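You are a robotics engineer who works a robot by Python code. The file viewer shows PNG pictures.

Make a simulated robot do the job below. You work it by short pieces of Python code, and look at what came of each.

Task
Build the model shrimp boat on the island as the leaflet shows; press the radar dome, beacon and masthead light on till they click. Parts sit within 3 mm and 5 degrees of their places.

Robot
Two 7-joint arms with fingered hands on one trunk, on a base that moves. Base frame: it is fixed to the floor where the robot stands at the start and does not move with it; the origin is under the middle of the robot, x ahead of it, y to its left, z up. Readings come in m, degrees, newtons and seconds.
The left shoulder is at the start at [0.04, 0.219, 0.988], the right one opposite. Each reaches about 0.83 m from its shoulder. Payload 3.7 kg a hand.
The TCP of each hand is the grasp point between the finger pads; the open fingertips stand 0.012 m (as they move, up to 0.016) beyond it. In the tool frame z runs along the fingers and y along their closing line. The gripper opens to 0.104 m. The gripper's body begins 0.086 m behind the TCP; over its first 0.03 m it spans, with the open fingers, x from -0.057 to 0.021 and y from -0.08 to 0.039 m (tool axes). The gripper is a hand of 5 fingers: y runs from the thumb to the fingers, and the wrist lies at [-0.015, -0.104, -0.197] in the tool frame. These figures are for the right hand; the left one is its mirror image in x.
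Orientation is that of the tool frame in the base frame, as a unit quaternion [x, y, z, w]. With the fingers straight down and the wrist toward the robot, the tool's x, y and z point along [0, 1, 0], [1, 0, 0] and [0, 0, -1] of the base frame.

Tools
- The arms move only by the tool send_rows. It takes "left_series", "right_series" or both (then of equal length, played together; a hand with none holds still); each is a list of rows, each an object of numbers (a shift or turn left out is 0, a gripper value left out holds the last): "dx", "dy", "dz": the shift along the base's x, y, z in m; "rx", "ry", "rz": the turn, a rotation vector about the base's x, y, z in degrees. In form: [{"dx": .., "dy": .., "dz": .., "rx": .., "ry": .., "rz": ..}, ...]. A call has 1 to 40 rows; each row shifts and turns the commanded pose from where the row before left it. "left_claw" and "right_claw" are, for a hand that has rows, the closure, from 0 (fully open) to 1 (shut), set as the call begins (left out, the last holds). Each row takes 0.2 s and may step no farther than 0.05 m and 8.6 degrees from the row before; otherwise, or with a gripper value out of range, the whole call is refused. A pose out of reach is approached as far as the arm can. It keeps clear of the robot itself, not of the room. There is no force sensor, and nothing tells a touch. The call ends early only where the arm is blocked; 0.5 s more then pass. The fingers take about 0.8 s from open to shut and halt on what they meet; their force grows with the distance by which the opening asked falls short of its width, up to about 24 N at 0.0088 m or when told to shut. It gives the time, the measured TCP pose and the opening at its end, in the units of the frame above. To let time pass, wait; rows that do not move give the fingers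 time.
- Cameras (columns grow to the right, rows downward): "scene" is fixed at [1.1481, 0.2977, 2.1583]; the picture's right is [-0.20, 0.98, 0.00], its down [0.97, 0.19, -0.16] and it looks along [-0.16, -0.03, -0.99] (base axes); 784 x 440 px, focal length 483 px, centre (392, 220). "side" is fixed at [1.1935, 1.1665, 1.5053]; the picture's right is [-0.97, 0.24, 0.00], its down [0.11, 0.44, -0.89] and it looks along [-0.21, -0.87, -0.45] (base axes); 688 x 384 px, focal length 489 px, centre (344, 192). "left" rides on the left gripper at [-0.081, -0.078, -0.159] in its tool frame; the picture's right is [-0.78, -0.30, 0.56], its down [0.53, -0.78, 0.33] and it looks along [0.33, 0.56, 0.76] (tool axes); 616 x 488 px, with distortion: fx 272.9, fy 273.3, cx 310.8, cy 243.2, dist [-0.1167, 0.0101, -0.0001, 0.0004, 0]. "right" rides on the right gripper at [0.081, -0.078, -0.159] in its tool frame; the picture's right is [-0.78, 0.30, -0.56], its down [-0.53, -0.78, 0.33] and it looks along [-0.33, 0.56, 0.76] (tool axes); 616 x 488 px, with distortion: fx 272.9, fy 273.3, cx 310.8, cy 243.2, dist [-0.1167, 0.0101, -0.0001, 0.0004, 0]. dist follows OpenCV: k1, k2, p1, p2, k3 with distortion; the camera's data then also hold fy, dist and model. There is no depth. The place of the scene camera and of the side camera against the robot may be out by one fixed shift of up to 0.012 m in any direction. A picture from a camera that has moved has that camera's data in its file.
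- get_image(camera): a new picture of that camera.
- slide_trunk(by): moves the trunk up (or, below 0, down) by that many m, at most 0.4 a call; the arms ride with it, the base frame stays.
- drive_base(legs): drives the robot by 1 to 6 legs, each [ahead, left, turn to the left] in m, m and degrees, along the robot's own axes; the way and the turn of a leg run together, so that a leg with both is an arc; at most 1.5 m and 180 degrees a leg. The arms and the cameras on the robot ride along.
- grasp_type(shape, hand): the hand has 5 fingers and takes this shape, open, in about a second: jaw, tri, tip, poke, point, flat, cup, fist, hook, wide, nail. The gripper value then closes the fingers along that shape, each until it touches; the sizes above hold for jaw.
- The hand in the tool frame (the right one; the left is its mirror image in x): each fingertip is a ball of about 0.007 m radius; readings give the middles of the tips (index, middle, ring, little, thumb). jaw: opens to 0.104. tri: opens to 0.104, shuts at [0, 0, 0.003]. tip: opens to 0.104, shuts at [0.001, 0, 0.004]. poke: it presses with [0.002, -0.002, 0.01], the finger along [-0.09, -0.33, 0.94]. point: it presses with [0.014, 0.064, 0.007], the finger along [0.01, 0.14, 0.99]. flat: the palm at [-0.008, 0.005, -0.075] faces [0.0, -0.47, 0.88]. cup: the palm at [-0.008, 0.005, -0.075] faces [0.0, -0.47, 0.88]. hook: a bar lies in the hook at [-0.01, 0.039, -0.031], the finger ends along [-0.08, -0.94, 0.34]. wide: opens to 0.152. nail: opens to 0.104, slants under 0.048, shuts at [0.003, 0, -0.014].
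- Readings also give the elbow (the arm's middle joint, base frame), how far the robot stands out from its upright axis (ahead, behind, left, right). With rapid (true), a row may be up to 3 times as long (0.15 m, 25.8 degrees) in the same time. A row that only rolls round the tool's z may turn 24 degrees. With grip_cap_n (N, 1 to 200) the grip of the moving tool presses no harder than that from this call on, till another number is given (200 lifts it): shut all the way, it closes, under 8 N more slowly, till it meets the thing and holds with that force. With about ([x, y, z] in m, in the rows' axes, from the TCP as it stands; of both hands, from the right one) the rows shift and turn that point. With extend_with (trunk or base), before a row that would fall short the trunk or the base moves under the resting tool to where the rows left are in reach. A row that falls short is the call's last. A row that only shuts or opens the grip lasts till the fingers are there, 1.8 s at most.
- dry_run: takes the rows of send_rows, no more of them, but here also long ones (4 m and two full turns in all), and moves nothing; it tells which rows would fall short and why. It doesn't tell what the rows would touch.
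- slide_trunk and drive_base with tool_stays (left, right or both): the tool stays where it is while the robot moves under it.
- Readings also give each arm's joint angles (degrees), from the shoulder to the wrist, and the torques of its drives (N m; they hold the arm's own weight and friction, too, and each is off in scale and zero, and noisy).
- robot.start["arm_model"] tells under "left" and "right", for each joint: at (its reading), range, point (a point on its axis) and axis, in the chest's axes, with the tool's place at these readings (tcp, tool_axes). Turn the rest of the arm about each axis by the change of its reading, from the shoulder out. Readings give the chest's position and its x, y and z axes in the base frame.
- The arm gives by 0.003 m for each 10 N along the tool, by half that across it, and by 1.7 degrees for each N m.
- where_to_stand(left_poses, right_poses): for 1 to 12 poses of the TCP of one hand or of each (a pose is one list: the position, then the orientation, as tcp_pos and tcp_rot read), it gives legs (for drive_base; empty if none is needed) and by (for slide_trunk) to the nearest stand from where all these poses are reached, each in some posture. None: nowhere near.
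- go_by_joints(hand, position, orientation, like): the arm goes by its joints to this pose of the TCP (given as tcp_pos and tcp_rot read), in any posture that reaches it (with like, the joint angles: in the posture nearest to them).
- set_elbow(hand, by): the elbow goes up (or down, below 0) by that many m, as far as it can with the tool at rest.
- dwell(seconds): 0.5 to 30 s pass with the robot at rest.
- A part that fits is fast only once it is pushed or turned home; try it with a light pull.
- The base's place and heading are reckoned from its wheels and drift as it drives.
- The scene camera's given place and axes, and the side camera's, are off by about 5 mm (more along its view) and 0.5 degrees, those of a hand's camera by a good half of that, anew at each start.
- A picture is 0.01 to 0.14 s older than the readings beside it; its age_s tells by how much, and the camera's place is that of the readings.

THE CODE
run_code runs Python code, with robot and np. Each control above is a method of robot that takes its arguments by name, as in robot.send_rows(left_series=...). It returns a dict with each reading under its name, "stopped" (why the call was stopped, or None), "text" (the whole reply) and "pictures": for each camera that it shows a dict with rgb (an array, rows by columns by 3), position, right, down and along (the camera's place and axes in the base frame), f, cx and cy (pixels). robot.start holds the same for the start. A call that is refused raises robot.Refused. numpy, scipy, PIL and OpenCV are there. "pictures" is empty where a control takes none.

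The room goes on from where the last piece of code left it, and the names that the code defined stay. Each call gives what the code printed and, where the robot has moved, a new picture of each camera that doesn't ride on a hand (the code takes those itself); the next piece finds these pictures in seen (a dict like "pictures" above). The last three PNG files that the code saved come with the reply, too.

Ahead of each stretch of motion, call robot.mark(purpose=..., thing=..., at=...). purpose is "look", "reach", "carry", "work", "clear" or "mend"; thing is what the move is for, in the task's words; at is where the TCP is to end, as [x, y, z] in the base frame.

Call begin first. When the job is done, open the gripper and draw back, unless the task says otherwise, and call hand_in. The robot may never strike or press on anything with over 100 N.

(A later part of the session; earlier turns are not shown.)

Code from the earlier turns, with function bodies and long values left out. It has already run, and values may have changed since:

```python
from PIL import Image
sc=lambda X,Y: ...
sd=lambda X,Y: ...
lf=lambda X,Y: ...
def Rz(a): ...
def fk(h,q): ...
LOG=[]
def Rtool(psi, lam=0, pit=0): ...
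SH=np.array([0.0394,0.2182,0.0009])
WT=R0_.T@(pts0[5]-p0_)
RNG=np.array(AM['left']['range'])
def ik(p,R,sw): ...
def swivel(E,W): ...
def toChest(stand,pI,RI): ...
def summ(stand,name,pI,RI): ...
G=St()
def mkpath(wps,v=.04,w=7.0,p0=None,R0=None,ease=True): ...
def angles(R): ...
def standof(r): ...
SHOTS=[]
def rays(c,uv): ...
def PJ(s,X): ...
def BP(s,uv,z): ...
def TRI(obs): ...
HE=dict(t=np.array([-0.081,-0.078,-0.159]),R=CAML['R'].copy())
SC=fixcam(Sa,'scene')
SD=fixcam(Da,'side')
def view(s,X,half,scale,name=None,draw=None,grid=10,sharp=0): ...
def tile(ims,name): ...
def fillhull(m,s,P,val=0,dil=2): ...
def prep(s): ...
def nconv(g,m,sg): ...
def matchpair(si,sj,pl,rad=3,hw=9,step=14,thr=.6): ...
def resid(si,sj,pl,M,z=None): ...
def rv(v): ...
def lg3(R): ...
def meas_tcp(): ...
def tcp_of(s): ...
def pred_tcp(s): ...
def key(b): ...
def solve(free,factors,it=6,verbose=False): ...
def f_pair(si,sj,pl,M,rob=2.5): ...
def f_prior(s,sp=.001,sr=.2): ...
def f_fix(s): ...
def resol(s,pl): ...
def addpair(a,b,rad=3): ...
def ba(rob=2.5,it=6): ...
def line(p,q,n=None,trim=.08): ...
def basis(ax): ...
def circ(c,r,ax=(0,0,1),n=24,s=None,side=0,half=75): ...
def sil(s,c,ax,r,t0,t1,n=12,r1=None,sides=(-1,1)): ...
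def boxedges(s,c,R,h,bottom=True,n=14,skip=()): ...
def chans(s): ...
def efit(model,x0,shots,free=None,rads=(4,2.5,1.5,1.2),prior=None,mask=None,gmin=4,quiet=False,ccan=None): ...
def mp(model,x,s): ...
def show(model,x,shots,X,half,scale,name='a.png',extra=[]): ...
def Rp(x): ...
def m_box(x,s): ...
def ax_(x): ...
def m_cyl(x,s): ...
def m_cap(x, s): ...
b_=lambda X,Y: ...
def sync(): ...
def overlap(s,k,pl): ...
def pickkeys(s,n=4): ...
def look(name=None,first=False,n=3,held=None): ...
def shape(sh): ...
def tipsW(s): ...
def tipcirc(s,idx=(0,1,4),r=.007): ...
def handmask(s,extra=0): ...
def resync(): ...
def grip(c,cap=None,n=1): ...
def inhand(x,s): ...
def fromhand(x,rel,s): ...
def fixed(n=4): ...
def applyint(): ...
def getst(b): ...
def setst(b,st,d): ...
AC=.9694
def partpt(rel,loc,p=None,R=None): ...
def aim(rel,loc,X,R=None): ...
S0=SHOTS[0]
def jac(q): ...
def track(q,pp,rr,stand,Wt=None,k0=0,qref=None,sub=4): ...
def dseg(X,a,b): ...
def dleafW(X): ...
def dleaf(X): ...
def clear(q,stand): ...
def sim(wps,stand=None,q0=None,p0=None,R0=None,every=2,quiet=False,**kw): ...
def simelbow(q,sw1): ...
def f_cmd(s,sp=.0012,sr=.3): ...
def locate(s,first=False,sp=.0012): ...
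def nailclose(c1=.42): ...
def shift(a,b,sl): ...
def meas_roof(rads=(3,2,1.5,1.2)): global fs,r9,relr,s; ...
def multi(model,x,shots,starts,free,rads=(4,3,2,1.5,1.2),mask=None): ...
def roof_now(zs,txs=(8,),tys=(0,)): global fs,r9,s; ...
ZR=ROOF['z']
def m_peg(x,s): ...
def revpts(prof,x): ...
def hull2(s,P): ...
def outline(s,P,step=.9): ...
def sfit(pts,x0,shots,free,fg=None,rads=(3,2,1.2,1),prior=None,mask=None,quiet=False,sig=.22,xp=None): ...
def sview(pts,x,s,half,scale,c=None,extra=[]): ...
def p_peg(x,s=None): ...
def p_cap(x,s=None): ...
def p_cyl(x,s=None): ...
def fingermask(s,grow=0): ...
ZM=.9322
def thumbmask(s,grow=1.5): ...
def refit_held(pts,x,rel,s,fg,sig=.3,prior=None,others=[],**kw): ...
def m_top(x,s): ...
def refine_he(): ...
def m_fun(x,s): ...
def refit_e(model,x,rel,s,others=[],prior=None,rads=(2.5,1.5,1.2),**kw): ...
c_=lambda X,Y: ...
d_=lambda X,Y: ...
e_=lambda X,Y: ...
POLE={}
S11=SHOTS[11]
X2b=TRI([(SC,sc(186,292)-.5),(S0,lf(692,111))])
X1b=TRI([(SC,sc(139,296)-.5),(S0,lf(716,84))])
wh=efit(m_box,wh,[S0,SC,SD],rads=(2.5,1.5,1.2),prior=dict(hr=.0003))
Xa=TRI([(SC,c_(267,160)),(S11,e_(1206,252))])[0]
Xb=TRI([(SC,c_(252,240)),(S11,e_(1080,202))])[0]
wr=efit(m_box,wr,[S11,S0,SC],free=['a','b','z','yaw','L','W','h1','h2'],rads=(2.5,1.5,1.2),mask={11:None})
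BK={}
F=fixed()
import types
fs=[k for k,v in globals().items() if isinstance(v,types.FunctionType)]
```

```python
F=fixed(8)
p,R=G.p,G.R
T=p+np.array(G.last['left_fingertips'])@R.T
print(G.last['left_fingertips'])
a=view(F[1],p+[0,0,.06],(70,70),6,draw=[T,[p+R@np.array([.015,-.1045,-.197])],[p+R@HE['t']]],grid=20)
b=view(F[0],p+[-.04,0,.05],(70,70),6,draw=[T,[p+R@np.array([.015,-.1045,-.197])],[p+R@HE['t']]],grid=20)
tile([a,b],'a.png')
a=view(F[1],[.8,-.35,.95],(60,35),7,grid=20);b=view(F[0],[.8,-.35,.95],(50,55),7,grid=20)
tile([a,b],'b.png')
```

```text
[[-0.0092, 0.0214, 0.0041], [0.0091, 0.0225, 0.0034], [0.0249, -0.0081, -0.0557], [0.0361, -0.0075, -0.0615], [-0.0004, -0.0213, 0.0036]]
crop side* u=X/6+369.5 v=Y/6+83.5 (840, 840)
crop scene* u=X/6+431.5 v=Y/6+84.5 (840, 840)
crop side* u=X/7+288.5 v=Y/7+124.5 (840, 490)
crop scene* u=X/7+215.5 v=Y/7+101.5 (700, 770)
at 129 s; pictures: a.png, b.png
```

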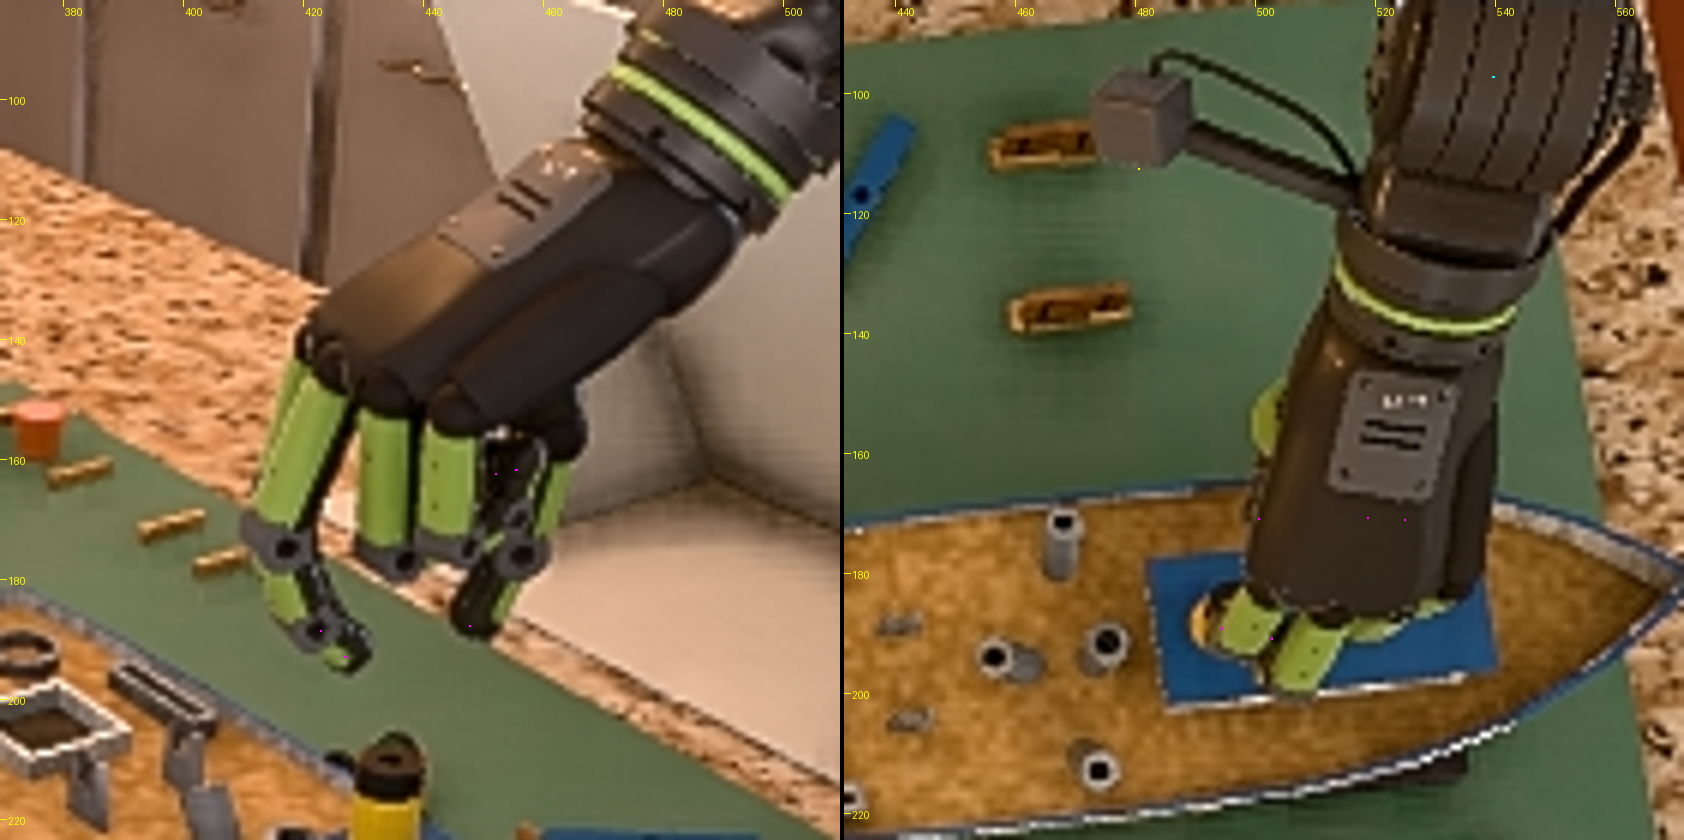

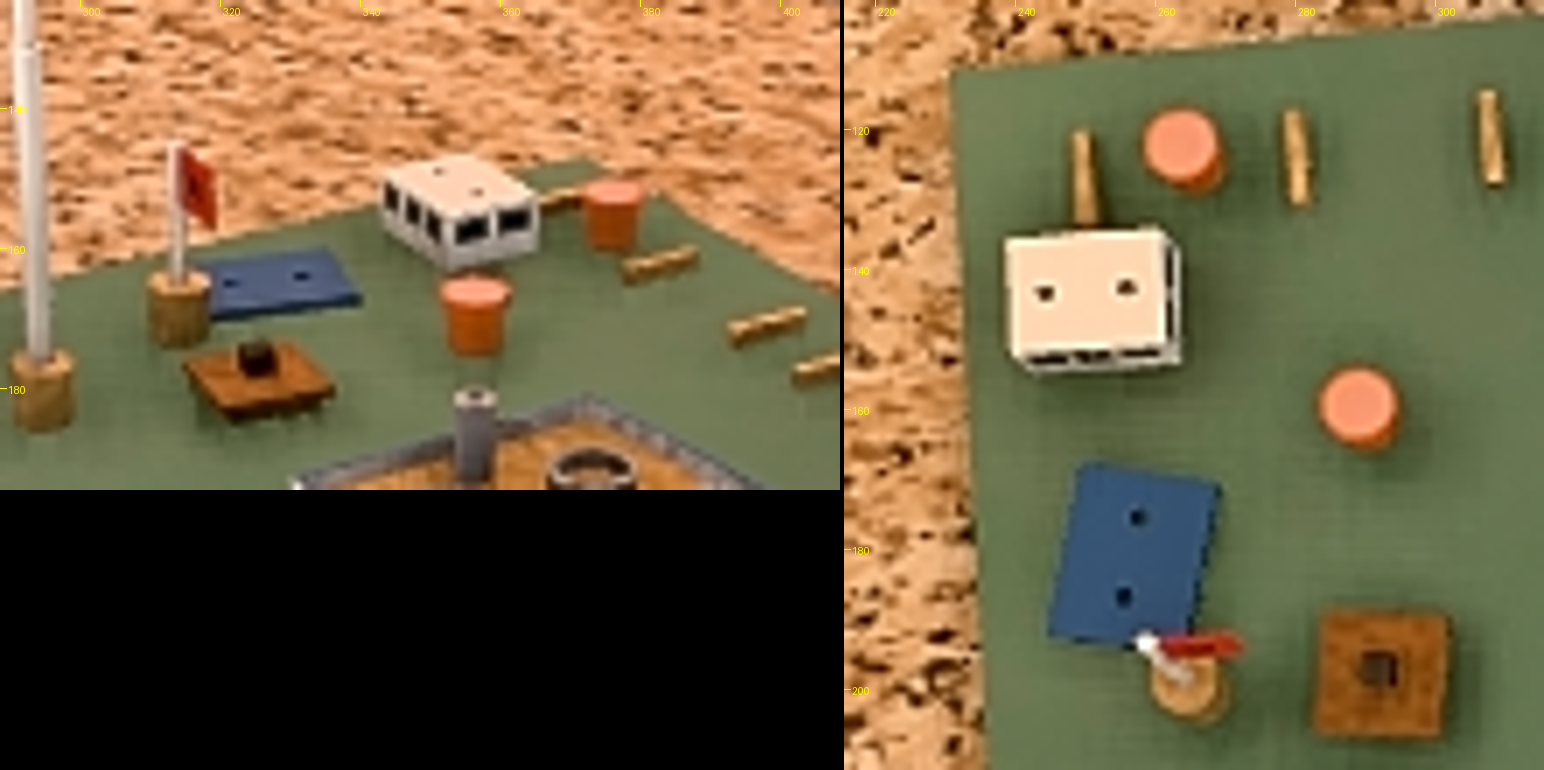

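```python
def ontool(X,Y,x):
    s=F[1];d=(rays(s,np.array([[X/6+369.5,Y/6+83.5]]))@s['Rc'])[0];c=R.T@(s['C']-p);d=R.T@d;return c+d*(x-c[0])/d[0]
for n,X,Y,x in [('mMCP',330,370,.016),('mPIP',288,548,.018),('mDIP',322,632,.016),('mtip',346,657,.009),('rMCP',388,395,.033),('rPIP',403,561,.034),('lMCP',455,410,.05),('lPIP',468,550,.048),('tIP',523,553,.005),('tMCP',555,430,.003),('ring1',585,100,.015),('ring2',770,230,.015),('back',470,170,.015)]:
    print(n,np.round(ontool(X,Y,x),4))
tp={}
for r in LOG:
    if 'left_fingertips' in r: tp[(r['left_shape'],round(r['left_gripper_width'],3))]=r['left_fingertips']
for k in sorted(tp): print(k,tp[k])
```

```text
mMCP [ 0.016   0.0399 -0.0866]
mPIP [ 0.018   0.048  -0.0369]
mDIP [ 0.016   0.0342 -0.009 ]
mtip [0.009  0.0223 0.0035]
rMCP [ 0.033   0.0313 -0.0853]
rPIP [ 0.034   0.0218 -0.0373]
lMCP [ 0.05    0.0209 -0.0868]
lPIP [ 0.048   0.0109 -0.0455]
tIP [ 0.005  -0.0319 -0.0208]
tMCP [ 0.003  -0.0379 -0.0569]
ring1 [ 0.015  -0.0257 -0.155 ]
ring2 [ 0.015  -0.088  -0.1153]
back [ 0.015   0.0052 -0.1384]
('jaw', 0.104) [[-0.0054, 0.0583, 0.0033], [0.0109, 0.0589, 0.004], [0.0282, 0.0603, -0.0001], [0.0425, 0.0575, -0.0185], [-0.0004, -0.0584, 0.0022]]
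('nail', 0.053) [[0.0001, 0.0324, -0.0097], [0.009, -0.0014, -0.057], [0.0247, -0.0036, -0.0658], [0.0369, -0.0048, -0.071], [-0.0018, -0.032, -0.0109]]
('nail', 0.054) [[0.0001, 0.0321, -0.0105], [0.009, -0.0014, -0.057], [0.0247, -0.0036, -0.0658], [0.0369, -0.0048, -0.071], [-0.0015, -0.0328, -0.0099]]
('nail', 0.055) [[0.0009, 0.0311, -0.0094], [0.0096, -0.0026, -0.0597], [0.0253, -0.0035, -0.065], [0.0374, -0.005, -0.0703], [0.0003, -0.0329, -0.0097]]
('nail', 0.058) [[-0.0003, 0.0321, -0.0061], [0.0088, -0.0049, -0.0532], [0.0247, -0.0057, -0.0597], [0.037, -0.0065, -0.0663], [-0.0008, -0.0342, -0.0074]]
('nail', 0.06) [[0.0002, 0.0373, -0.0052], [0.0096, -0.0038, -0.047], [0.0244, -0.0075, -0.0558], [0.0371, -0.0082, -0.0627], [-0.0004, -0.0379, -0.0063]]
('nail', 0.062) [[0.0002, 0.0327, -0.0025], [0.0088, -0.0049, -0.0532], [0.0254, -0.006, -0.0611], [0.0361, -0.0073, -0.0673], [0.0008, -0.0335, -0.0041]]
('nail', 0.063) [[-0.0012, 0.0297, -0.0029], [0.0079, -0.0036, -0.0581], [0.026, -0.0065, -0.0637], [0.0359, -0.0068, -0.0697], [0.0, -0.0305, -0.0045]]
('nail', 0.064) [[0.0001, 0.0375, -0.0019], [0.0096, -0.004, -0.0502], [0.0245, -0.0072, -0.0599], [0.0367, -0.0074, -0.0657], [-0.0009, -0.0387, -0.0028]]
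('nail', 0.066) [[-0.0003, 0.0394, -0.0002], [0.0092, -0.0038, -0.0471], [0.025, -0.0076, -0.0541], [0.0357, -0.0077, -0.0624], [-0.0002, -0.0422, -0.0009]]
('nail', 0.083) [[0.0005, 0.0489, 0.0036], [0.0096, -0.0042, -0.0469], [0.0236, -0.0067, -0.0551], [0.0357, -0.009, -0.0619], [0.0002, -0.0501, 0.0031]]
('nail', 0.096) [[0.0005, 0.0566, 0.0027], [0.0085, -0.0041, -0.0431], [0.0244, -0.0075, -0.0558], [0.0371, -0.0082, -0.0627], [-0.0001, -0.0579, 0.0017]]
('tri', 0.005) [[-0.0091, 0.0098, 0.0039], [0.0083, 0.0091, 0.0038], [0.025, -0.0063, -0.06], [0.0363, -0.0073, -0.0664], [0.0001, -0.0101, 0.004]]
('tri', 0.011) [[-0.0085, 0.01, 0.0044], [0.0094, 0.0122, 0.004], [0.0244, -0.0073, -0.0552], [0.036, -0.0077, -0.0618], [0.0003, -0.0153, 0.003]]
('tri', 0.012) [[-0.0077, 0.0126, 0.0038], [0.0083, 0.0126, 0.0039], [0.0245, -0.0057, -0.0623], [0.0366, -0.0062, -0.0682], [0.0, -0.0159, 0.0027]]
('tri', 0.013) [[-0.0087, 0.0137, 0.0045], [0.0083, 0.0126, 0.0039], [0.024, -0.0064, -0.0621], [0.0366, -0.0062, -0.0682], [-0.0002, -0.0141, 0.0029]]
('tri', 0.014) [[-0.0087, 0.0137, 0.0045], [0.0083, 0.0126, 0.0039], [0.0245, -0.0057, -0.0623], [0.0366, -0.0062, -0.0682], [0.0007, -0.0144, 0.0021]]
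('tri', 0.016) [[-0.0096, 0.0148, 0.0036], [0.009, 0.0159, 0.0047], [0.024, -0.0065, -0.0556], [0.0366, -0.0077, -0.0624], [-0.0007, -0.0156, 0.0032]]
('tri', 0.017) [[-0.0082, 0.0127, 0.0041], [0.009, 0.013, 0.0033], [0.0249, -0.0067, -0.0572], [0.0356, -0.0078, -0.0632], [0.0003, -0.0113, 0.0008]]
('tri', 0.018) [[-0.0092, 0.0168, 0.003], [0.0078, 0.0158, 0.004], [0.0251, -0.0073, -0.0559], [0.0377, -0.0078, -0.0621], [-0.0003, -0.0187, 0.0031]]
('tri', 0.027) [[-0.0087, 0.0216, 0.0043], [0.0073, 0.0213, 0.0042], [0.0251, -0.0073, -0.0559], [0.0377, -0.0078, -0.0621], [0.0003, -0.0232, 0.0039]]
('tri', 0.029) [[-0.0092, 0.0214, 0.0041], [0.0091, 0.0225, 0.0034], [0.0249, -0.0081, -0.0557], [0.0361, -0.0075, -0.0615], [-0.0004, -0.0213, 0.0036]]
('tri', 0.042) [[-0.0082, 0.0272, 0.0043], [0.0086, 0.0288, 0.0039], [0.0252, -0.005, -0.0635], [0.0368, -0.0063, -0.0684], [-0.0001, -0.0277, 0.0038]]
('tri', 0.045) [[-0.009, 0.0317, 0.004], [0.0072, 0.0324, 0.0049], [0.0257, -0.0035, -0.0652], [0.0377, -0.0059, -0.0713], [-0.0011, -0.0252, 0.0028]]
('tri', 0.051) [[-0.0077, 0.0323, 0.0042], [0.0093, 0.0338, 0.0038], [0.0249, -0.007, -0.0581], [0.0357, -0.0079, -0.0637], [0.0, -0.0341, 0.0026]]
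('tri', 0.052) [[-0.0082, 0.0328, 0.0041], [0.0076, 0.0321, 0.0045], [0.0244, -0.0075, -0.0558], [0.0371, -0.0082, -0.0627], [0.0, -0.0341, 0.0026]]
('tri', 0.053) [[-0.0091, 0.034, 0.0045], [0.008, 0.0343, 0.0045], [0.0238, -0.0068, -0.0625], [0.0357, -0.0071, -0.0686], [0.0005, -0.0352, 0.0032]]
('tri', 0.058) [[-0.0089, 0.0331, 0.0042], [0.0071, 0.0354, 0.0043], [0.0244, -0.0073, -0.0552], [0.0359, -0.0088, -0.0627], [-0.0003, -0.0395, 0.0032]]
('tri', 0.061) [[-0.0093, 0.0378, 0.0038], [0.0085, 0.0378, 0.004], [0.0244, -0.0073, -0.0552], [0.036, -0.0077, -0.0618], [0.0003, -0.0401, 0.0022]]
('tri', 0.062) [[-0.007, 0.0379, 0.0043], [0.0089, 0.0385, 0.004], [0.025, -0.0073, -0.0552], [0.0358, -0.0084, -0.062], [0.0004, -0.0405, 0.002]]
('tri', 0.068) [[-0.0074, 0.0405, 0.0042], [0.0088, 0.0406, 0.0042], [0.0248, -0.007, -0.0548], [0.036, -0.0081, -0.0617], [0.0001, -0.0427, 0.0028]]
('tri', 0.069) [[-0.0091, 0.042, 0.0039], [0.0082, 0.0419, 0.0046], [0.0245, -0.0065, -0.0543], [0.0358, -0.0084, -0.0623], [-0.0007, -0.0432, 0.0031]]
('tri', 0.08) [[-0.0093, 0.0476, 0.0047], [0.0088, 0.0483, 0.0044], [0.0242, -0.0066, -0.0557], [0.0368, -0.0069, -0.0619], [0.0004, -0.0488, 0.0031]]
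('tri', 0.101) [[-0.0076, 0.0587, 0.0032], [0.0091, 0.0526, 0.0043], [0.0236, -0.0067, -0.0551], [0.0357, -0.009, -0.0619], [0.0005, -0.0593, 0.0018]]
('tri', 0.102) [[-0.0081, 0.058, 0.0027], [0.0089, 0.0589, 0.0036], [0.026, -0.008, -0.0503], [0.0359, -0.0092, -0.0548], [-0.0004, -0.0584, 0.0022]]
at 129 s; pictures: none, as the robot has not moved
```

```python
def capsph(p,q,r,r2=None,st=.6):
    p,q=np.array(p,float),np.array(q,float);n=max(2,int(np.linalg.norm(q-p)/(r*st))+1);t=np.linspace(0,1,n)
    return np.c_[p+t[:,None]*(q-p),r+t*((r2 or r)-r)]
def finger(xm,tip):
    m=np.array([xm,.038,-.084]);tip=np.array(tip,float);d=tip-m;L=np.linalg.norm(d);u=d/L;w=np.array([0,u[2],-u[1]])
    k=.0165+max(0,.089-L)*.9;pip=m+u*L*.53+w*k;dip=m+u*L*.82+w*k*.55
    return np.vstack([capsph(m,pip,.009),capsph(pip,dip,.0085,.008),capsph(dip,tip,.0075,.007)])
def handsph(sh='tri',op=.05):
    h=op/2+.007;zt=.004
    if sh=='nail': zt=.003 if op>.075 else max(-.014,-.0002-(.066-op)*.8)
    H={}
    H['index']=finger(-.008,[-.0085 if sh=='tri' else (-.0055 if sh in('jaw','wide') else 0),h,zt])
    def curled(m,pip,dip,tip): return np.vstack([capsph(m,pip,.009),capsph(pip,dip,.0085),capsph(dip,tip,.0075)])
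    if sh in('tri','jaw'): H['middle']=finger(.013,[.0085 if sh=='tri' else .011,h,zt])
    else: H['middle']=curled([.013,.038,-.084],[.012,.028,-.036],[.01,.003,-.033],[.009,-.004,-.047])
    if sh=='jaw': H['ring']=finger(.031,[.028,h,0]);H['little']=finger(.048,[.0425,h,-.016])
    else:
        H['ring']=curled([.031,.031,-.085],[.030,.022,-.039],[.027,-.002,-.040],[.025,-.007,-.056])
        H['little']=curled([.048,.021,-.087],[.044,.011,-.046],[.038,-.006,-.047],[.036,-.008,-.062])
    ip=[0,-h-.0106+(h-.021)*.25,zt-.025];mc=[0,-h*.45-.028,-.057]
    H['thumb']=np.vstack([capsph([0,-h,zt-.001],ip,.0075,.009),capsph(ip,mc,.009,.011),capsph(mc,[-.005,-.035,-.105],.012,.016)])
    H['palm']=np.vstack([capsph([x,.025-.25*max(0,x),-.093],[x*.6+.006,-.04,-.13],.018,.024) for x in(-.003,.018,.04)])
    H['wrist']=capsph([.015,-.06,-.14],[.015,-.1045,-.197],.038,.046)
    ax=HE['R'][2];H['cam']=np.vstack([np.r_[HE['t']-ax*.014,.024][None],capsph(HE['t']-ax*.02,[-.015,-.08,-.165],.008)])
    return H
def sdf(o,X):
    if o[0]=='box':
        q=np.abs((X-o[1])@o[2])-o[3];return np.linalg.norm(np.maximum(q,0),axis=1)+np.minimum(q.max(1),0)
    if o[0]=='cap': return dseg(X,np.array(o[1],float),np.array(o[2],float))-o[3]
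    if o[0]=='cyl':
        q=np.c_[np.linalg.norm(X[:,:2]-o[1][:2],axis=1)-o[2],np.abs(X[:,2]-o[1][2]-o[3]/2)-o[3]/2];return np.linalg.norm(np.maximum(q,0),axis=1)+np.minimum(q.max(1),0)
    if o[0]=='fn': return o[1](X)
def box(a,b,z0,z1,L,W,yaw=0): return ('box',np.array([a,b,(z0+z1)/2]),Rz(yaw).as_matrix(),np.array([L/2,W/2,(z1-z0)/2]))
def cyl(a,b,z0,z1,r): return ('cyl',np.array([a,b,z0]),r,z1-z0)
HB=np.array([-.073,-.02,.06,.14,.22,.27,.32,.36,.405]);HW=np.array([.060,.065,.068,.069,.067,.062,.048,.030,.003]);HZ=np.array([1.026,1.026,1.027,1.028,1.031,1.034,1.038,1.042,1.047])
def d_hull(X):
    w=np.interp(X[:,1],HB,HW);zt=np.interp(X[:,1],HB,HZ);e=np.maximum(np.abs(X[:,0]-AC)-w,np.maximum(HB[0]-X[:,1],X[:,1]-HB[-1]))
    f=lambda u,v:np.hypot(np.maximum(u,0),np.maximum(v,0))+np.minimum(np.maximum(u,v),0)
    return np.minimum(f(e,X[:,2]-1.0175),f(np.abs(e+.002)-.002,X[:,2]-zt))
OB=dict(mat=box(.8925,-.02,.9,ZM,.455,.84),island=box(.819,-1.2,.88,.9234,.882,3.33),leaf=('fn',dleafW),hull=('fn',d_hull),
 cabin=box(AC,.236,1.0175,ZR,.058,.13),p1=cyl(AC,.2789,ZR,1.0955,.003),p2=cyl(AC,.2489,ZR,1.0955,.003),funnel=cyl(AC,.193,ZR,1.09,.0095),green=cyl(.99,.2185,ZR,ZR+.02,.006),
 ms=cyl(AC,.153,1.0175,1.046,.009),bs=box(AC,.117,1.0175,1.046,.018,.032),os1=box(AC-.048,.143,1.0175,1.046,.03,.016),os2=box(AC+.048,.143,1.0175,1.046,.03,.016),
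 cr=box(AC,.075,1.0175,1.04,.046,.024),fs=cyl(AC,-.056,1.0175,1.048,.0065),
 red=cyl(1.0349,-.3405,ZM,ZM+.02,.0058),yellow=cyl(1.0159,-.4034,ZM,ZM+.0205,.007),dome=cyl(1.0703,.3184,ZM,ZM+.02,.0112),beacon=cyl(.7048,.3432,ZM,ZM+.023,.007),
 wh=box(.7596,-.3879,ZM,.9578,.0575,.045,88.1),wr=box(.8559,-.3838,ZM,.9367,.066,.052,-15),b1=cyl(.7066,-.3496,ZM,ZM+.0235,.0133),b2=cyl(.813,-.2931,ZM,ZM+.0235,.0133),
 hatch=box(.905,-.295,ZM,ZM+.022,.047,.047,-7),winch=box(.795,.01,ZM,ZM+.028,.05,.028),door1=box(.72,.185,ZM,ZM+.035,.016,.052),door2=box(.797,.185,ZM,ZM+.035,.016,.052),cross=box(.735,.10,ZM,ZM+.007,.075,.014,145),
 lamp=cyl(.82,-.36,1.58,2.2,.09))
for k,r_ in dict(mast=.005,out1=.0035,out2=.0035,boom=.0055,flag=.003).items():
    OB[k]=('cap',POLE[k][0],POLE[k][1]+[0,0,.004 if k=='boom' else 0],r_);OB['h_'+k]=cyl(*POLE[k][0][:2],ZM,.956,.0135)
OB['cloth']=box(.9085,-.345,.992,1.016,.003,.034)
for i,(u,v) in enumerate([(250,127),(280,124),(308,121),(325,120)]):
    c=BP(SC,np.array([[u,v]],float),ZM+.004)[0];OB['stick%d'%i]=box(c[0],c[1],ZM,ZM+.007,.037,.007);print(c)
def armsph(q,stand):
    p,R,pts,_=fk('left',q);Rc=Rz(stand[2]).as_matrix();o=np.array([stand[0],stand[1],stand[3]]);w=lambda x:Rc@x+o
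    return dict(upper=capsph(w(SH),w(pts[3]),.055),fore=capsph(w(pts[3]),w(pts[5]),.052,.046))
def chk(p,R,sh='tri',op=.05,q=None,stand=None,skip=(),top=4,held=None,quiet=False):
    H={k:np.c_[p+v[:,:3]@R.T,v[:,3]] for k,v in handsph(sh,op).items()}
    if held is not None: H['held']=np.c_[p+held[:,:3]@R.T,held[:,3]]
    if q is not None: H.update(armsph(q,stand))
    S=np.vstack(list(H.values()));nm=np.concatenate([[k]*len(v) for k,v in H.items()]);out=[]
    for k,o in OB.items():
        if k in skip: continue
        d=sdf(o,S[:,:3])-S[:,3];i=d.argmin();out.append((float(d[i]),k,str(nm[i])))
    out.sort()
    if not quiet: print(' '.join('%s/%s %.1f'%(k,n,d*1e3) for d,k,n in out[:top]))
    return out
def simc(wps,sh='tri',op=.05,stand=None,q0=None,p0=None,R0=None,skip=(),held=None,top=5,verbose=False,**kw):
    stand=stand or standof(G.last);rows,pp,rr=mkpath(wps,p0=p0,R0=R0,**kw);Qs=track(G.last['left_joint angles'] if q0 is None else q0,pp,rr,stand);best={}
    m=np.minimum(Qs-RNG[:,0],RNG[:,1]-Qs);ds=[];sw=[]
    for i,q in enumerate(Qs):
        _,_,pts,_=fk('left',q);ds.append(np.linalg.norm(pts[5]-SH));sw.append(swivel(pts[3],pts[5]))
        if verbose: print(i,np.round(pp[i+1],3),np.round(q),round(sw[-1]))
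        for t in (.5,1):
            for d,k,n in chk(pp[i]+(pp[i+1]-pp[i])*t,rv(lg3(rr[i+1]@rr[i].T)*t)@rr[i],sh,op,q if t==1 else None,stand,skip,held=held,quiet=True):
                if d<best.get(k,(9,))[0]: best[k]=(d,k,n,i)
    print('rows',len(rows),'margin',np.round(m.min(0)),'dmax %.3f'%max(ds),'end q',np.round(Qs[-1]),'sw %.0f'%sw[-1],'|',' '.join('%s/%s@%d %.1f'%(k,n,i,d*1e3) for d,k,n,i in sorted(best.values())[:top]))
    return Qs[-1],pp[-1],rr[-1]
H=handsph('tri',.029);S=np.vstack(list(H.values()));S=np.c_[p+S[:,:3]@R.T,S[:,3]];S=np.vstack([S]+list(armsph(G.last['left_joint angles'],standof(G.last)).values()))
def outl(s,S):
    P=np.vstack([circ(c[:3],c[3],s['C']-c[:3],40)[0] for c in S]);u=PJ(s,P);uc=PJ(s,S[:,:3]);rr=s['f']*S[:,3]/((S[:,:3]-s['C'])@s['Rc'][2])
    return u[(np.linalg.norm(u[:,None]-uc,axis=2)>rr*.93).all(1)]
tile([view(F[1],p+[-.1,0,.08],(130,80),4,draw=[outl(F[1],S)],grid=0),view(F[0],p+[-.1,0,.08],(60,100),4,draw=[outl(F[0],S)],grid=0)],'a.png')
chk(p,R,'tri',.029,G.last['left_joint angles'],standof(G.last))
```

```text
[ 0.7078 -0.3908  0.9362]
[ 0.7085 -0.3117  0.9362]
[ 0.7085 -0.2377  0.9362]
[ 0.7108 -0.1928  0.9362]
crop side* u=X/4+353.5 v=Y/4+51.5 (1040, 640)
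crop scene* u=X/4+440.5 v=Y/4+22.5 (480, 800)
funnel/middle 34.6 green/middle 51.7 p2/thumb 56.1 cabin/thumb 68.3
at 129 s; pictures: a.png
```

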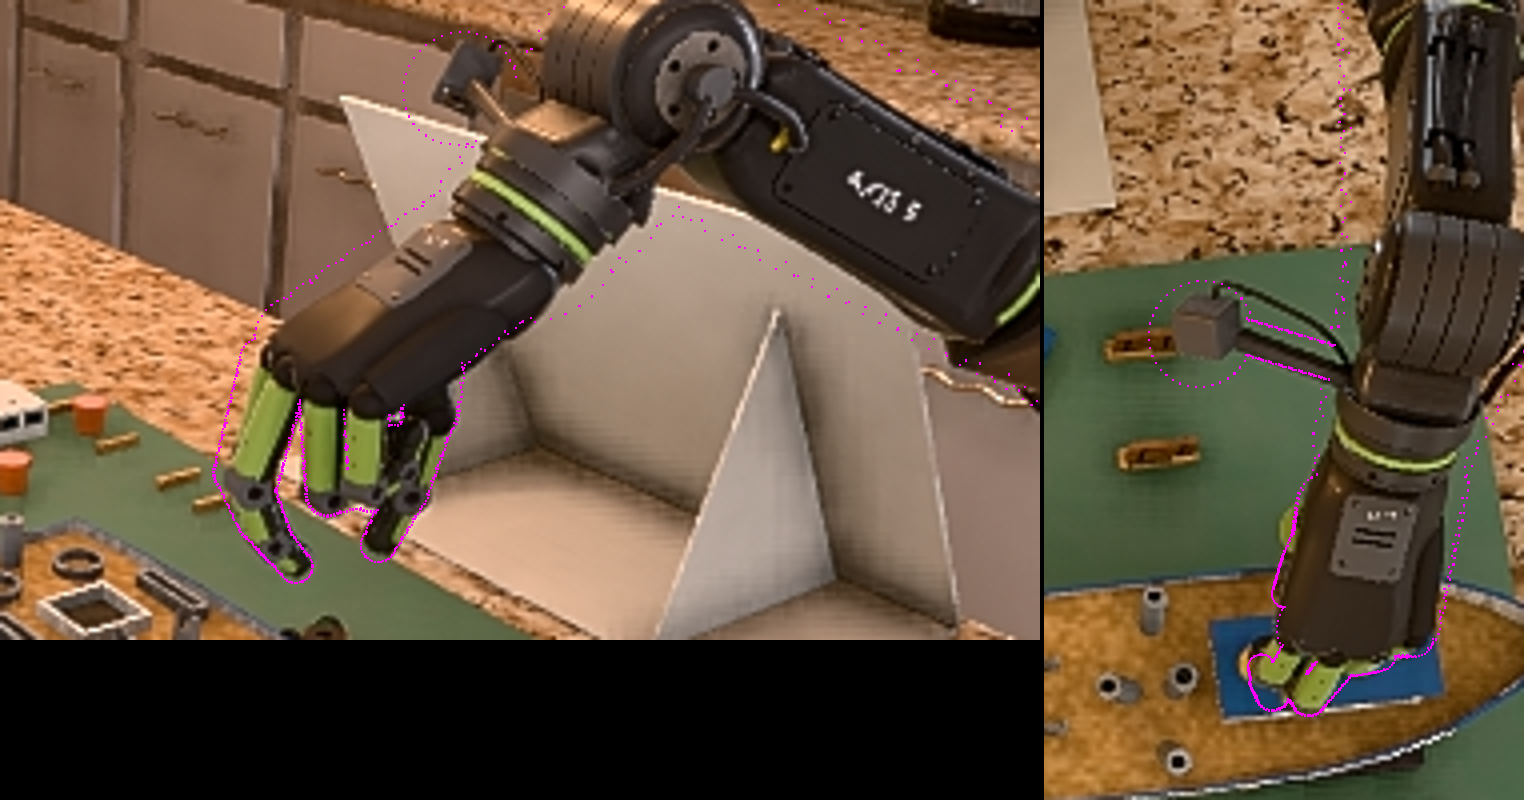

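```python
def stand_sh(a,b,hd,z=1.222):
    o=Rz(hd).as_matrix()@SH;return (a-o[0],b-o[1],hd,z)
def feas(stand,name,p,R,sh='tri',op=.05,skip=(),sws=range(-60,181,15),held=None,quiet=False):
    pc,Rc_=toChest(stand,p,R);hc=[x for x in chk(np.array(p,float),R,sh,op,skip=skip,held=held,quiet=True)];res=[]
    for sw in sws:
        s=ik(pc,Rc_,sw)
        if s is None:
            if not quiet: print(name,'OUT d=%.3f'%np.linalg.norm(pc+Rc_@WT-SH))
            return None
        sols=[x for x in s[0] if x[1][5]<=0 and x[1][1]<=147 and x[1][1]>=-23]
        if not sols: continue
        m,q=max(sols,key=lambda x:x[0]);A_=np.vstack(list(armsph(q,stand).values()));cl=min((float((sdf(o,A_[:,:3])-A_[:,3]).min()),k) for k,o in OB.items() if k not in skip)
        res.append((sw,m,cl,q))
    ok=[x for x in res if x[1]>4 and x[2][0]>.01];b=max(res,key=lambda x:min(x[1]/600,x[2][0]))
    if not quiet: print(name,'d %.3f'%np.linalg.norm(s[2]-SH),'sw',[x[0] for x in ok][:1],[x[0] for x in ok][-1:],'best',b[0],round(b[1]),b[2][1],round(b[2][0]*1e3),np.round(b[3]),'| hand',' '.join('%s/%s %.0f'%(k,n,d*1e3) for d,k,n in hc[:3]))
    return b
q=G.last['left_joint angles'];st=standof(G.last);pc,Rc_=toChest(st,G.p,G.R);print(ik(pc,Rc_,136)[0],q)
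for bs in (-.25,-.1,.05):
    st=stand_sh(1.48,bs,105);print('STAND',np.round(st,3))
    for psi,lam in[(-175,0),(-175,15),(-150,0),(-130,0),(-97,-15),(-97,-25)]:
        feas(st,'hatch %d %d'%(psi,lam),[.905,-.295,ZM+.02],Rtool(psi,lam),'tri',.03,skip=('hatch',))
    for psi in (-170,-155):
        feas(st,'b2 %d'%psi,[.813,-.2931,ZM+.018],Rtool(psi),'tri',.04,skip=('b2',))
```

```text
[(np.float64(36.00154686958987), array([ 61.7226,  78.1467, -15.5584,  46.3039,  47.6699, -78.9985,   3.7764])), (np.float64(-4.223607255155912), array([  61.7226,   78.1467,  -15.5584,   46.3039, -132.3301,   78.9985, -176.2236])), (np.float64(-52.2773682701129), array([-118.2774,  101.8533,  164.4416,   46.3039,   47.6699,  -78.9985,    3.7764])), (np.float64(-52.2773682701129), array([-118.2774,  101.8533,  164.4416,   46.3039, -132.3301,   78.9985, -176.2236]))] [56.5, 78.7, -10.2, 48.7, 47.5, -80.0, 4.5]
STAND [  1.701  -0.232 105.      1.222]
hatch -175 0 d 0.478 sw [] [] best -60 40 mast -8 [107.  45. 107.  85. -67. -42. -69.] | hand mast/wrist -23 cloth/little -10 mat/index 9
hatch -175 15 d 0.480 sw [-60] [180] best -60 37 mast 30 [105.  39. 110.  84. -80. -27. -62.] | hand cloth/little -2 mat/index 7 island/index 16
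hatch -150 0 d 0.483 sw [-60] [180] best -60 38 mast 25 [105.  40. 109.  83. -90. -28. -25.] | hand cloth/ring -7 flag/little 8 mat/index 9
hatch -130 0 d 0.502 sw [-60] [180] best -60 36 mast 53 [ 103.   39.  111.   77. -126.  -30.   27.] | hand cloth/ring -8 mat/index 9 flag/ring 14
hatch -97 -15 d 0.507 sw [-60] [180] best 15 27 out2 74 [-22. 117. -49.  76. 105. -52. 145.] | hand cloth/index -10 mast/palm 1 mat/middle 7
hatch -97 -25 d 0.479 sw [-60] [165] best -60 29 mast 73 [ 101.   34.  115.   85. -135.  -21.   79.] | hand mast/palm -11 cloth/index -9 mat/middle 6
b2 -170 d 0.568 sw [-60] [30] best -45 30 mast 22 [ 110.   60.  117.   51. -111.  -30.  -27.] | hand mat/index 7 island/index 16 hatch/thumb 29
b2 -155 d 0.571 sw [-60] [180] best -60 33 mast 42 [  98.   56.  114.   49. -115.  -34.    0.] | hand mat/index 7 island/index 16 hatch/thumb 32
STAND [  1.701  -0.082 105.      1.222]
hatch -175 0 d 0.516 sw [] [] best -30 33 mast -8 [-23. 114. -97.  72. -89. -31. -81.] | hand mast/wrist -23 cloth/little -10 mat/index 9
hatch -175 15 d 0.503 sw [-60] [180] best -30 29 mast 30 [-34. 118. -85.  77. -88. -16. -88.] | hand cloth/little -2 mat/index 7 island/index 16
hatch -150 0 d 0.507 sw [-60] [180] best -30 30 mast 25 [ -33.  117.  -87.   75. -107.  -15.  -41.] | hand cloth/ring -7 flag/little 8 mat/index 9
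hatch -130 0 d 0.517 sw [-60] [180] best -60 43 mast 53 [ 108.   58.  104.   72. -110.  -29.    1.] | hand cloth/ring -8 mat/index 9 flag/ring 14
hatch -97 -15 d 0.514 sw [-60] [180] best -60 33 mast 76 [ 105.   55.  108.   73. -131.  -28.   57.] | hand cloth/index -10 mast/palm 1 mat/middle 7
hatch -97 -25 d 0.487 sw [-60] [180] best -60 38 mast 73 [ 105.   53.  109.   82. -102.  -18.   35.] | hand mast/palm -11 cloth/index -9 mat/middle 6
b2 -170 d 0.597 sw [-60] [45] best -60 30 mast 23 [ 93.  80. 117.  32. -96. -42. -35.] | hand mat/index 7 island/index 16 hatch/thumb 29
b2 -155 d 0.594 sw [-60] [180] best -60 32 mast 45 [  96.   76.  115.   35. -109.  -37.  -12.] | hand mat/index 7 island/index 16 hatch/thumb 32
STAND [  1.701   0.068 105.      1.222]
hatch -175 0 d 0.591 sw [] [] best -60 9 mast -8 [ 72.  97. 138.  37. -82. -53. -66.] | hand mast/wrist -23 cloth/little -10 mat/index 9
hatch -175 15 d 0.566 sw [-60] [180] best 180 27 mast 30 [-25.  53. 120.  52.   6. -70. -32.] | hand cloth/little -2 mat/index 7 island/index 16
hatch -150 0 d 0.571 sw [-60] [180] best -60 28 mast 25 [ -30.   95. -119.   49.  -90.  -39.  -41.] | hand cloth/ring -7 flag/little 8 mat/index 9
hatch -130 0 d 0.572 sw [-60] [180] best 165 34 mast 53 [-32.  54. 110.  49.  -1. -74.  28.] | hand cloth/ring -8 mat/index 9 flag/ring 14
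hatch -97 -15 d 0.563 sw [-60] [180] best -60 36 mast 76 [ 114.   79.   97.   54. -128.  -31.   45.] | hand cloth/index -10 mast/palm 1 mat/middle 7
hatch -97 -25 d 0.539 sw [-60] [180] best -60 48 mast 73 [113.  76.  99.  64. -98. -22.  22.] | hand mast/palm -11 cloth/index -9 mat/middle 6
b2 -170 OUT d=0.661
b2 -155 OUT d=0.651
at 129 s; pictures: none, as the robot has not moved
```

```python
stB=stand_sh(.318,-.47,-68);print(np.round(stB,3));st0=standof(G.last);print(np.round(st0,3))
def ride(p,R,s0,s1):
    pc,Rc_=toChest(s0,p,R);M=Rz(s1[2]).as_matrix();return M@pc+[s1[0],s1[1],s1[3]],M@Rc_
pB,RB=np.array([.775,-.388,1.12]),Rtool(-2,0,1.2)
p1,R1=ride(pB,RB,stB,st0);print(p1,angles(R1))
q1,_,_=simc([(G.p+[-.04,.01,.02],None),(p1,R1)],op=.07,verbose=True)
for sw in (100,70,40,20):
    print('--- sw',sw);q2=simelbow(q1,sw);print(np.round(q2),'elbow z',clear(q1,st0)[3],clear(q2,st0)[3])
    print('drive',min(chk(*ride(p1,R1,st0,s_),'tri',.07,q2,s_,quiet=True)[0] for s_ in [tuple(np.array(st0)+(np.array(stB)-st0)*t) for t in np.linspace(0,1,30)]))
    kw=dict(stand=stB,top=3,skip=('wh','wr','b1','mat','island','stick0'))
    q,p_,R_=simc([([.7596,-.3879,.953],RB)],q0=q2,p0=pB,R0=RB,op=.07,**kw)
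    q,p_,R_=simc([([.765,-.383,1.01],None),([.84,-.26,1.02],Rtool(12)),([.92,-.203,.99],Rtool(20)),([.925,-.2,.953],None)],q0=q,p0=p_,R0=R_,**kw)
    q,p_,R_=simc([([.92,-.203,1.0],None),([.8,-.3,1.03],Rtool(20)),([.71,-.348,1.0],Rtool(20)),([.7066,-.3496,.953],None)],q0=q,p0=p_,R0=R_,**kw)
    q,p_,R_=simc([([.71,-.348,1.0],None),([.8,-.24,1.02],Rtool(28)),([.872,-.128,.99],Rtool(35)),([.875,-.125,.953],None)],q0=q,p0=p_,R0=R_,**kw)
    q,p_,R_=simc([([.872,-.128,1.0],None),([.82,-.26,1.04],Rtool(55)),([.85,-.38,1.0],Rtool(75)),([.856,-.384,.938],None)],q0=q,p0=p_,R0=R_,sh='nail',op=.06,**kw)
    q,p_,R_=simc([([.85,-.38,1.0],None),([.82,-.29,1.02],Rtool(55)),([.835,-.207,.98],Rtool(30)),([.835,-.205,.938],None)],q0=q,p0=p_,R0=R_,sh='nail',op=.05,**kw)
```

```text
[  0.101  -0.515 -68.      1.222]
[  0.085   0.185 -64.933   1.222]
[0.7517 0.348  1.1196] [1.07 0.   1.2 ]
0 [0.95  0.195 1.145] [ 49.  82.  -7.  54.  52. -81.   8.] 130
1 [0.916 0.206 1.153] [ 16. 116. -32.  67. 106. -51.  21.] 65
2 [0.884 0.221 1.153] [ 23. 123. -43.  79. 105. -48.  30.] 60
3 [0.853 0.241 1.151] [ 28. 129. -50.  88. 104. -44.  36.] 56
4 [0.822 0.266 1.147] [ 31. 136. -56.  97. 102. -42.  41.] 53
5 [0.793 0.295 1.14 ] [ 35. 141. -63. 104. 100. -39.  45.] 50
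6 [0.765 0.329 1.128] [ 38. 147. -69. 110.  98. -35.  47.] 49
7 [0.752 0.348 1.12 ] [ 39. 149. -73. 112.  96. -33.  48.] 48
rows 8 margin [ 82.  -2.  74.  32.  58.  34. 124.] dmax 0.562 end q [ 39. 149. -73. 112.  96. -33.  48.] sw 48 | funnel/middle@0 44.4 green/middle@0 59.5 p2/middle@2 61.8 cabin/index@0 74.9 p1/middle@2 80.5
--- sw 100
[ 88. 136. -72. 112.  72. -77.  43.] elbow z [0.3932 0.4643 1.4292] [0.4209 0.5352 1.2345]
drive (0.03989325962864477, 'leaf', 'fore')
rows 6 margin [ 72.   7.  41.  27.  94.  40. 118.] dmax 0.370 end q [  98.  140. -106.  116.   50.  -58.   54.] sw 89 | leaf/fore@5 -8.6 b2/little@5 59.4 stick1/thumb@5 64.4
rows 10 margin [ 66.   7.  42.  27.  94.  51. 120.] dmax 0.566 end q [ 104.  120. -105.   52.   70.  -49.   28.] sw 90 | leaf/fore@8 -41.4 hatch/thumb@9 49.1 cloth/index@4 52.3
rows 10 margin [70.  0. 41. 17. 94. 39. 94.] dmax 0.562 end q [  95.  147. -106.  127.   42.  -71.   78.] sw 87 | leaf/fore@0 -41.0 stick1/middle@9 12.5 hatch/thumb@0 51.2
rows 11 margin [ 69.   0.  45.  17. 101.  39.  96.] dmax 0.555 end q [ 101.  129. -102.   57.   62.  -54.   41.] sw 90 | leaf/fore@9 -45.6 hull/middle@10 4.6 stick1/middle@0 20.0
rows 11 margin [ 72.  14.  43.  51. 101.  14.  50.] dmax 0.552 end q [  86.  102. -104.   76.   63.  -91.  122.] sw 75 | leaf/fore@0 -45.9 hull/index@0 10.6 hatch/index@10 12.3
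rows 11 margin [ 75.  11.  41.  49. 103.  14.  52.] dmax 0.500 end q [  95.  136. -106.   83.   56.  -55.   59.] sw 83 | leaf/fore@9 -47.5 hatch/index@0 21.3 cloth/index@0 22.3
--- sw 70
[ 59. 144. -71. 112.  85. -52.  48.] elbow z [0.3932 0.4643 1.4292] [0.3959 0.5145 1.3541]
drive (0.0881594554050176, 'leaf', 'fore')
rows 6 margin [99.  4. 45. 27. 82. 65. 99.] dmax 0.370 end q [  71.  135. -102.  116.   49.  -41.   73.] sw 64 | leaf/fore@5 7.3 b2/little@5 59.4 stick1/thumb@5 64.4
rows 10 margin [ 91.   8.  37.  27.  69.  73. 102.] dmax 0.566 end q [  79.  116. -110.   52.   95.  -36.   30.] sw 61 | leaf/fore@9 -11.8 hatch/thumb@9 49.1 cloth/index@4 52.3
rows 10 margin [95.  2. 43. 17. 70. 62. 72.] dmax 0.562 end q [  66.  140. -103.  127.   43.  -53.  100.] sw 58 | leaf/fore@0 -1.4 stick1/middle@9 12.5 hatch/thumb@0 51.2
rows 11 margin [94.  2. 35. 17. 76. 62. 75.] dmax 0.555 end q [  76.  124. -112.   57.   88.  -38.   47.] sw 57 | leaf/fore@10 -14.2 hull/middle@10 4.6 stick1/middle@0 20.0
rows 11 margin [97. 14. 40. 51. 76. 27. 47.] dmax 0.552 end q [ 38. 102. -70.  76.  75. -81. 125.] sw 58 | leaf/fore@0 -1.4 hull/index@0 10.6 hatch/index@10 12.3
rows 11 margin [104.  15.  38.  49.  87.  27.  48.] dmax 0.500 end q [  61.  128. -109.   83.   71.  -31.   76.] sw 45 | leaf/fore@10 -2.5 hatch/index@0 21.3 cloth/index@0 22.3
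--- sw 40
[ 32. 151. -74. 112. 102. -27.  46.] elbow z [0.3932 0.4643 1.4292] [0.3956 0.4394 1.4521]
drive (0.09476559002455609, 'leaf', 'wrist')
rows 6 margin [92. -3. 50. 27. 66. 86. 80.] dmax 0.370 end q [ 51. 133. -97. 116.  42. -29.  92.] sw 46 | leaf/fore@5 33.3 b2/little@5 59.4 stick1/thumb@5 64.4
rows 10 margin [93.  7. 36. 27. 46. 85. 83.] dmax 0.566 end q [  58.  113. -111.   52.  118.  -27.   25.] sw 39 | leaf/fore@9 18.3 hatch/thumb@9 49.1 cloth/index@4 52.3
rows 10 margin [81.  2. 42. 17. 47. 75. 50.] dmax 0.562 end q [ 40. 137. -98. 127.  36. -40. 122.] sw 36 | stick1/middle@9 12.5 leaf/fore@0 29.9 hatch/thumb@0 51.2
rows 11 margin [82.  3. 29. 17. 49. 77. 53.] dmax 0.555 end q [  55.  119. -118.   57.  115.  -25.   42.] sw 30 | hull/middle@10 4.6 leaf/fore@10 18.1 stick1/middle@0 20.0
rows 11 margin [39. 12. 34. 51. 49. 59. 48.] dmax 0.552 end q [-27. 119. -44.  76. 110. -53. 124.] sw 14 | hull/index@0 10.6 hatch/index@10 12.3 cloth/index@10 22.8
rows 11 margin [42. 13. 44. 49. 50. 59. 50.] dmax 0.500 end q [  -1.  119. -100.   83.  101.    5.   87.] sw -9 | hatch/index@0 21.3 cloth/index@0 22.3 h_flag/index@0 26.1
--- sw 20
[ 15. 155. -78. 112. 137. -11.  20.] elbow z [0.3932 0.4643 1.4292] [0.4094 0.3684 1.4925]
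drive (0.09476559002455609, 'leaf', 'wrist')
rows 6 margin [ 56.  -6.  64.  27.  18.  90. 149.] dmax 0.370 end q [-10. 133. -81. 116. 146.  25.  19.] sw -3 | b2/little@5 59.4 stick1/thumb@5 64.4 h_flag/middle@5 78.1
rows 10 margin [ 60.   5.  37.  27.  21.  92. 147.] dmax 0.566 end q [  43.  111. -110.   52.  141.  -22.   15.] sw 24 | leaf/fore@9 38.5 hatch/thumb@9 49.1 cloth/index@4 52.3
rows 10 margin [ 39.   0.  42.  17.   8.  83. 131.] dmax 0.562 end q [-27. 138. -80. 127. 156.  32.  38.] sw -21 | stick1/middle@9 12.5 leaf/fore@0 50.7 hatch/thumb@0 51.2
rows 11 margin [ 42.   1.  28.  17.  11.  87. 129.] dmax 0.555 end q [  42.  116. -119.   57.  141.  -19.   29.] sw 15 | hull/middle@10 4.6 stick1/middle@0 20.0 leaf/fore@10 32.1
rows 11 margin [10.  7. 32. 51.  6. 76. 73.] dmax 0.552 end q [-56. 134. -52.  76. 158. -35.  99.] sw -25 | hull/index@0 10.6 hatch/index@10 12.3 cloth/index@10 22.8
rows 11 margin [14.  7. 45. 49.  6. 76. 74.] dmax 0.500 end q [   8.  119. -102.   83.  132.    1.   51.] sw -3 | hatch/index@0 21.3 cloth/index@0 22.3 h_flag/index@0 26.1
at 129 s; pictures: none, as the robot has not moved
```

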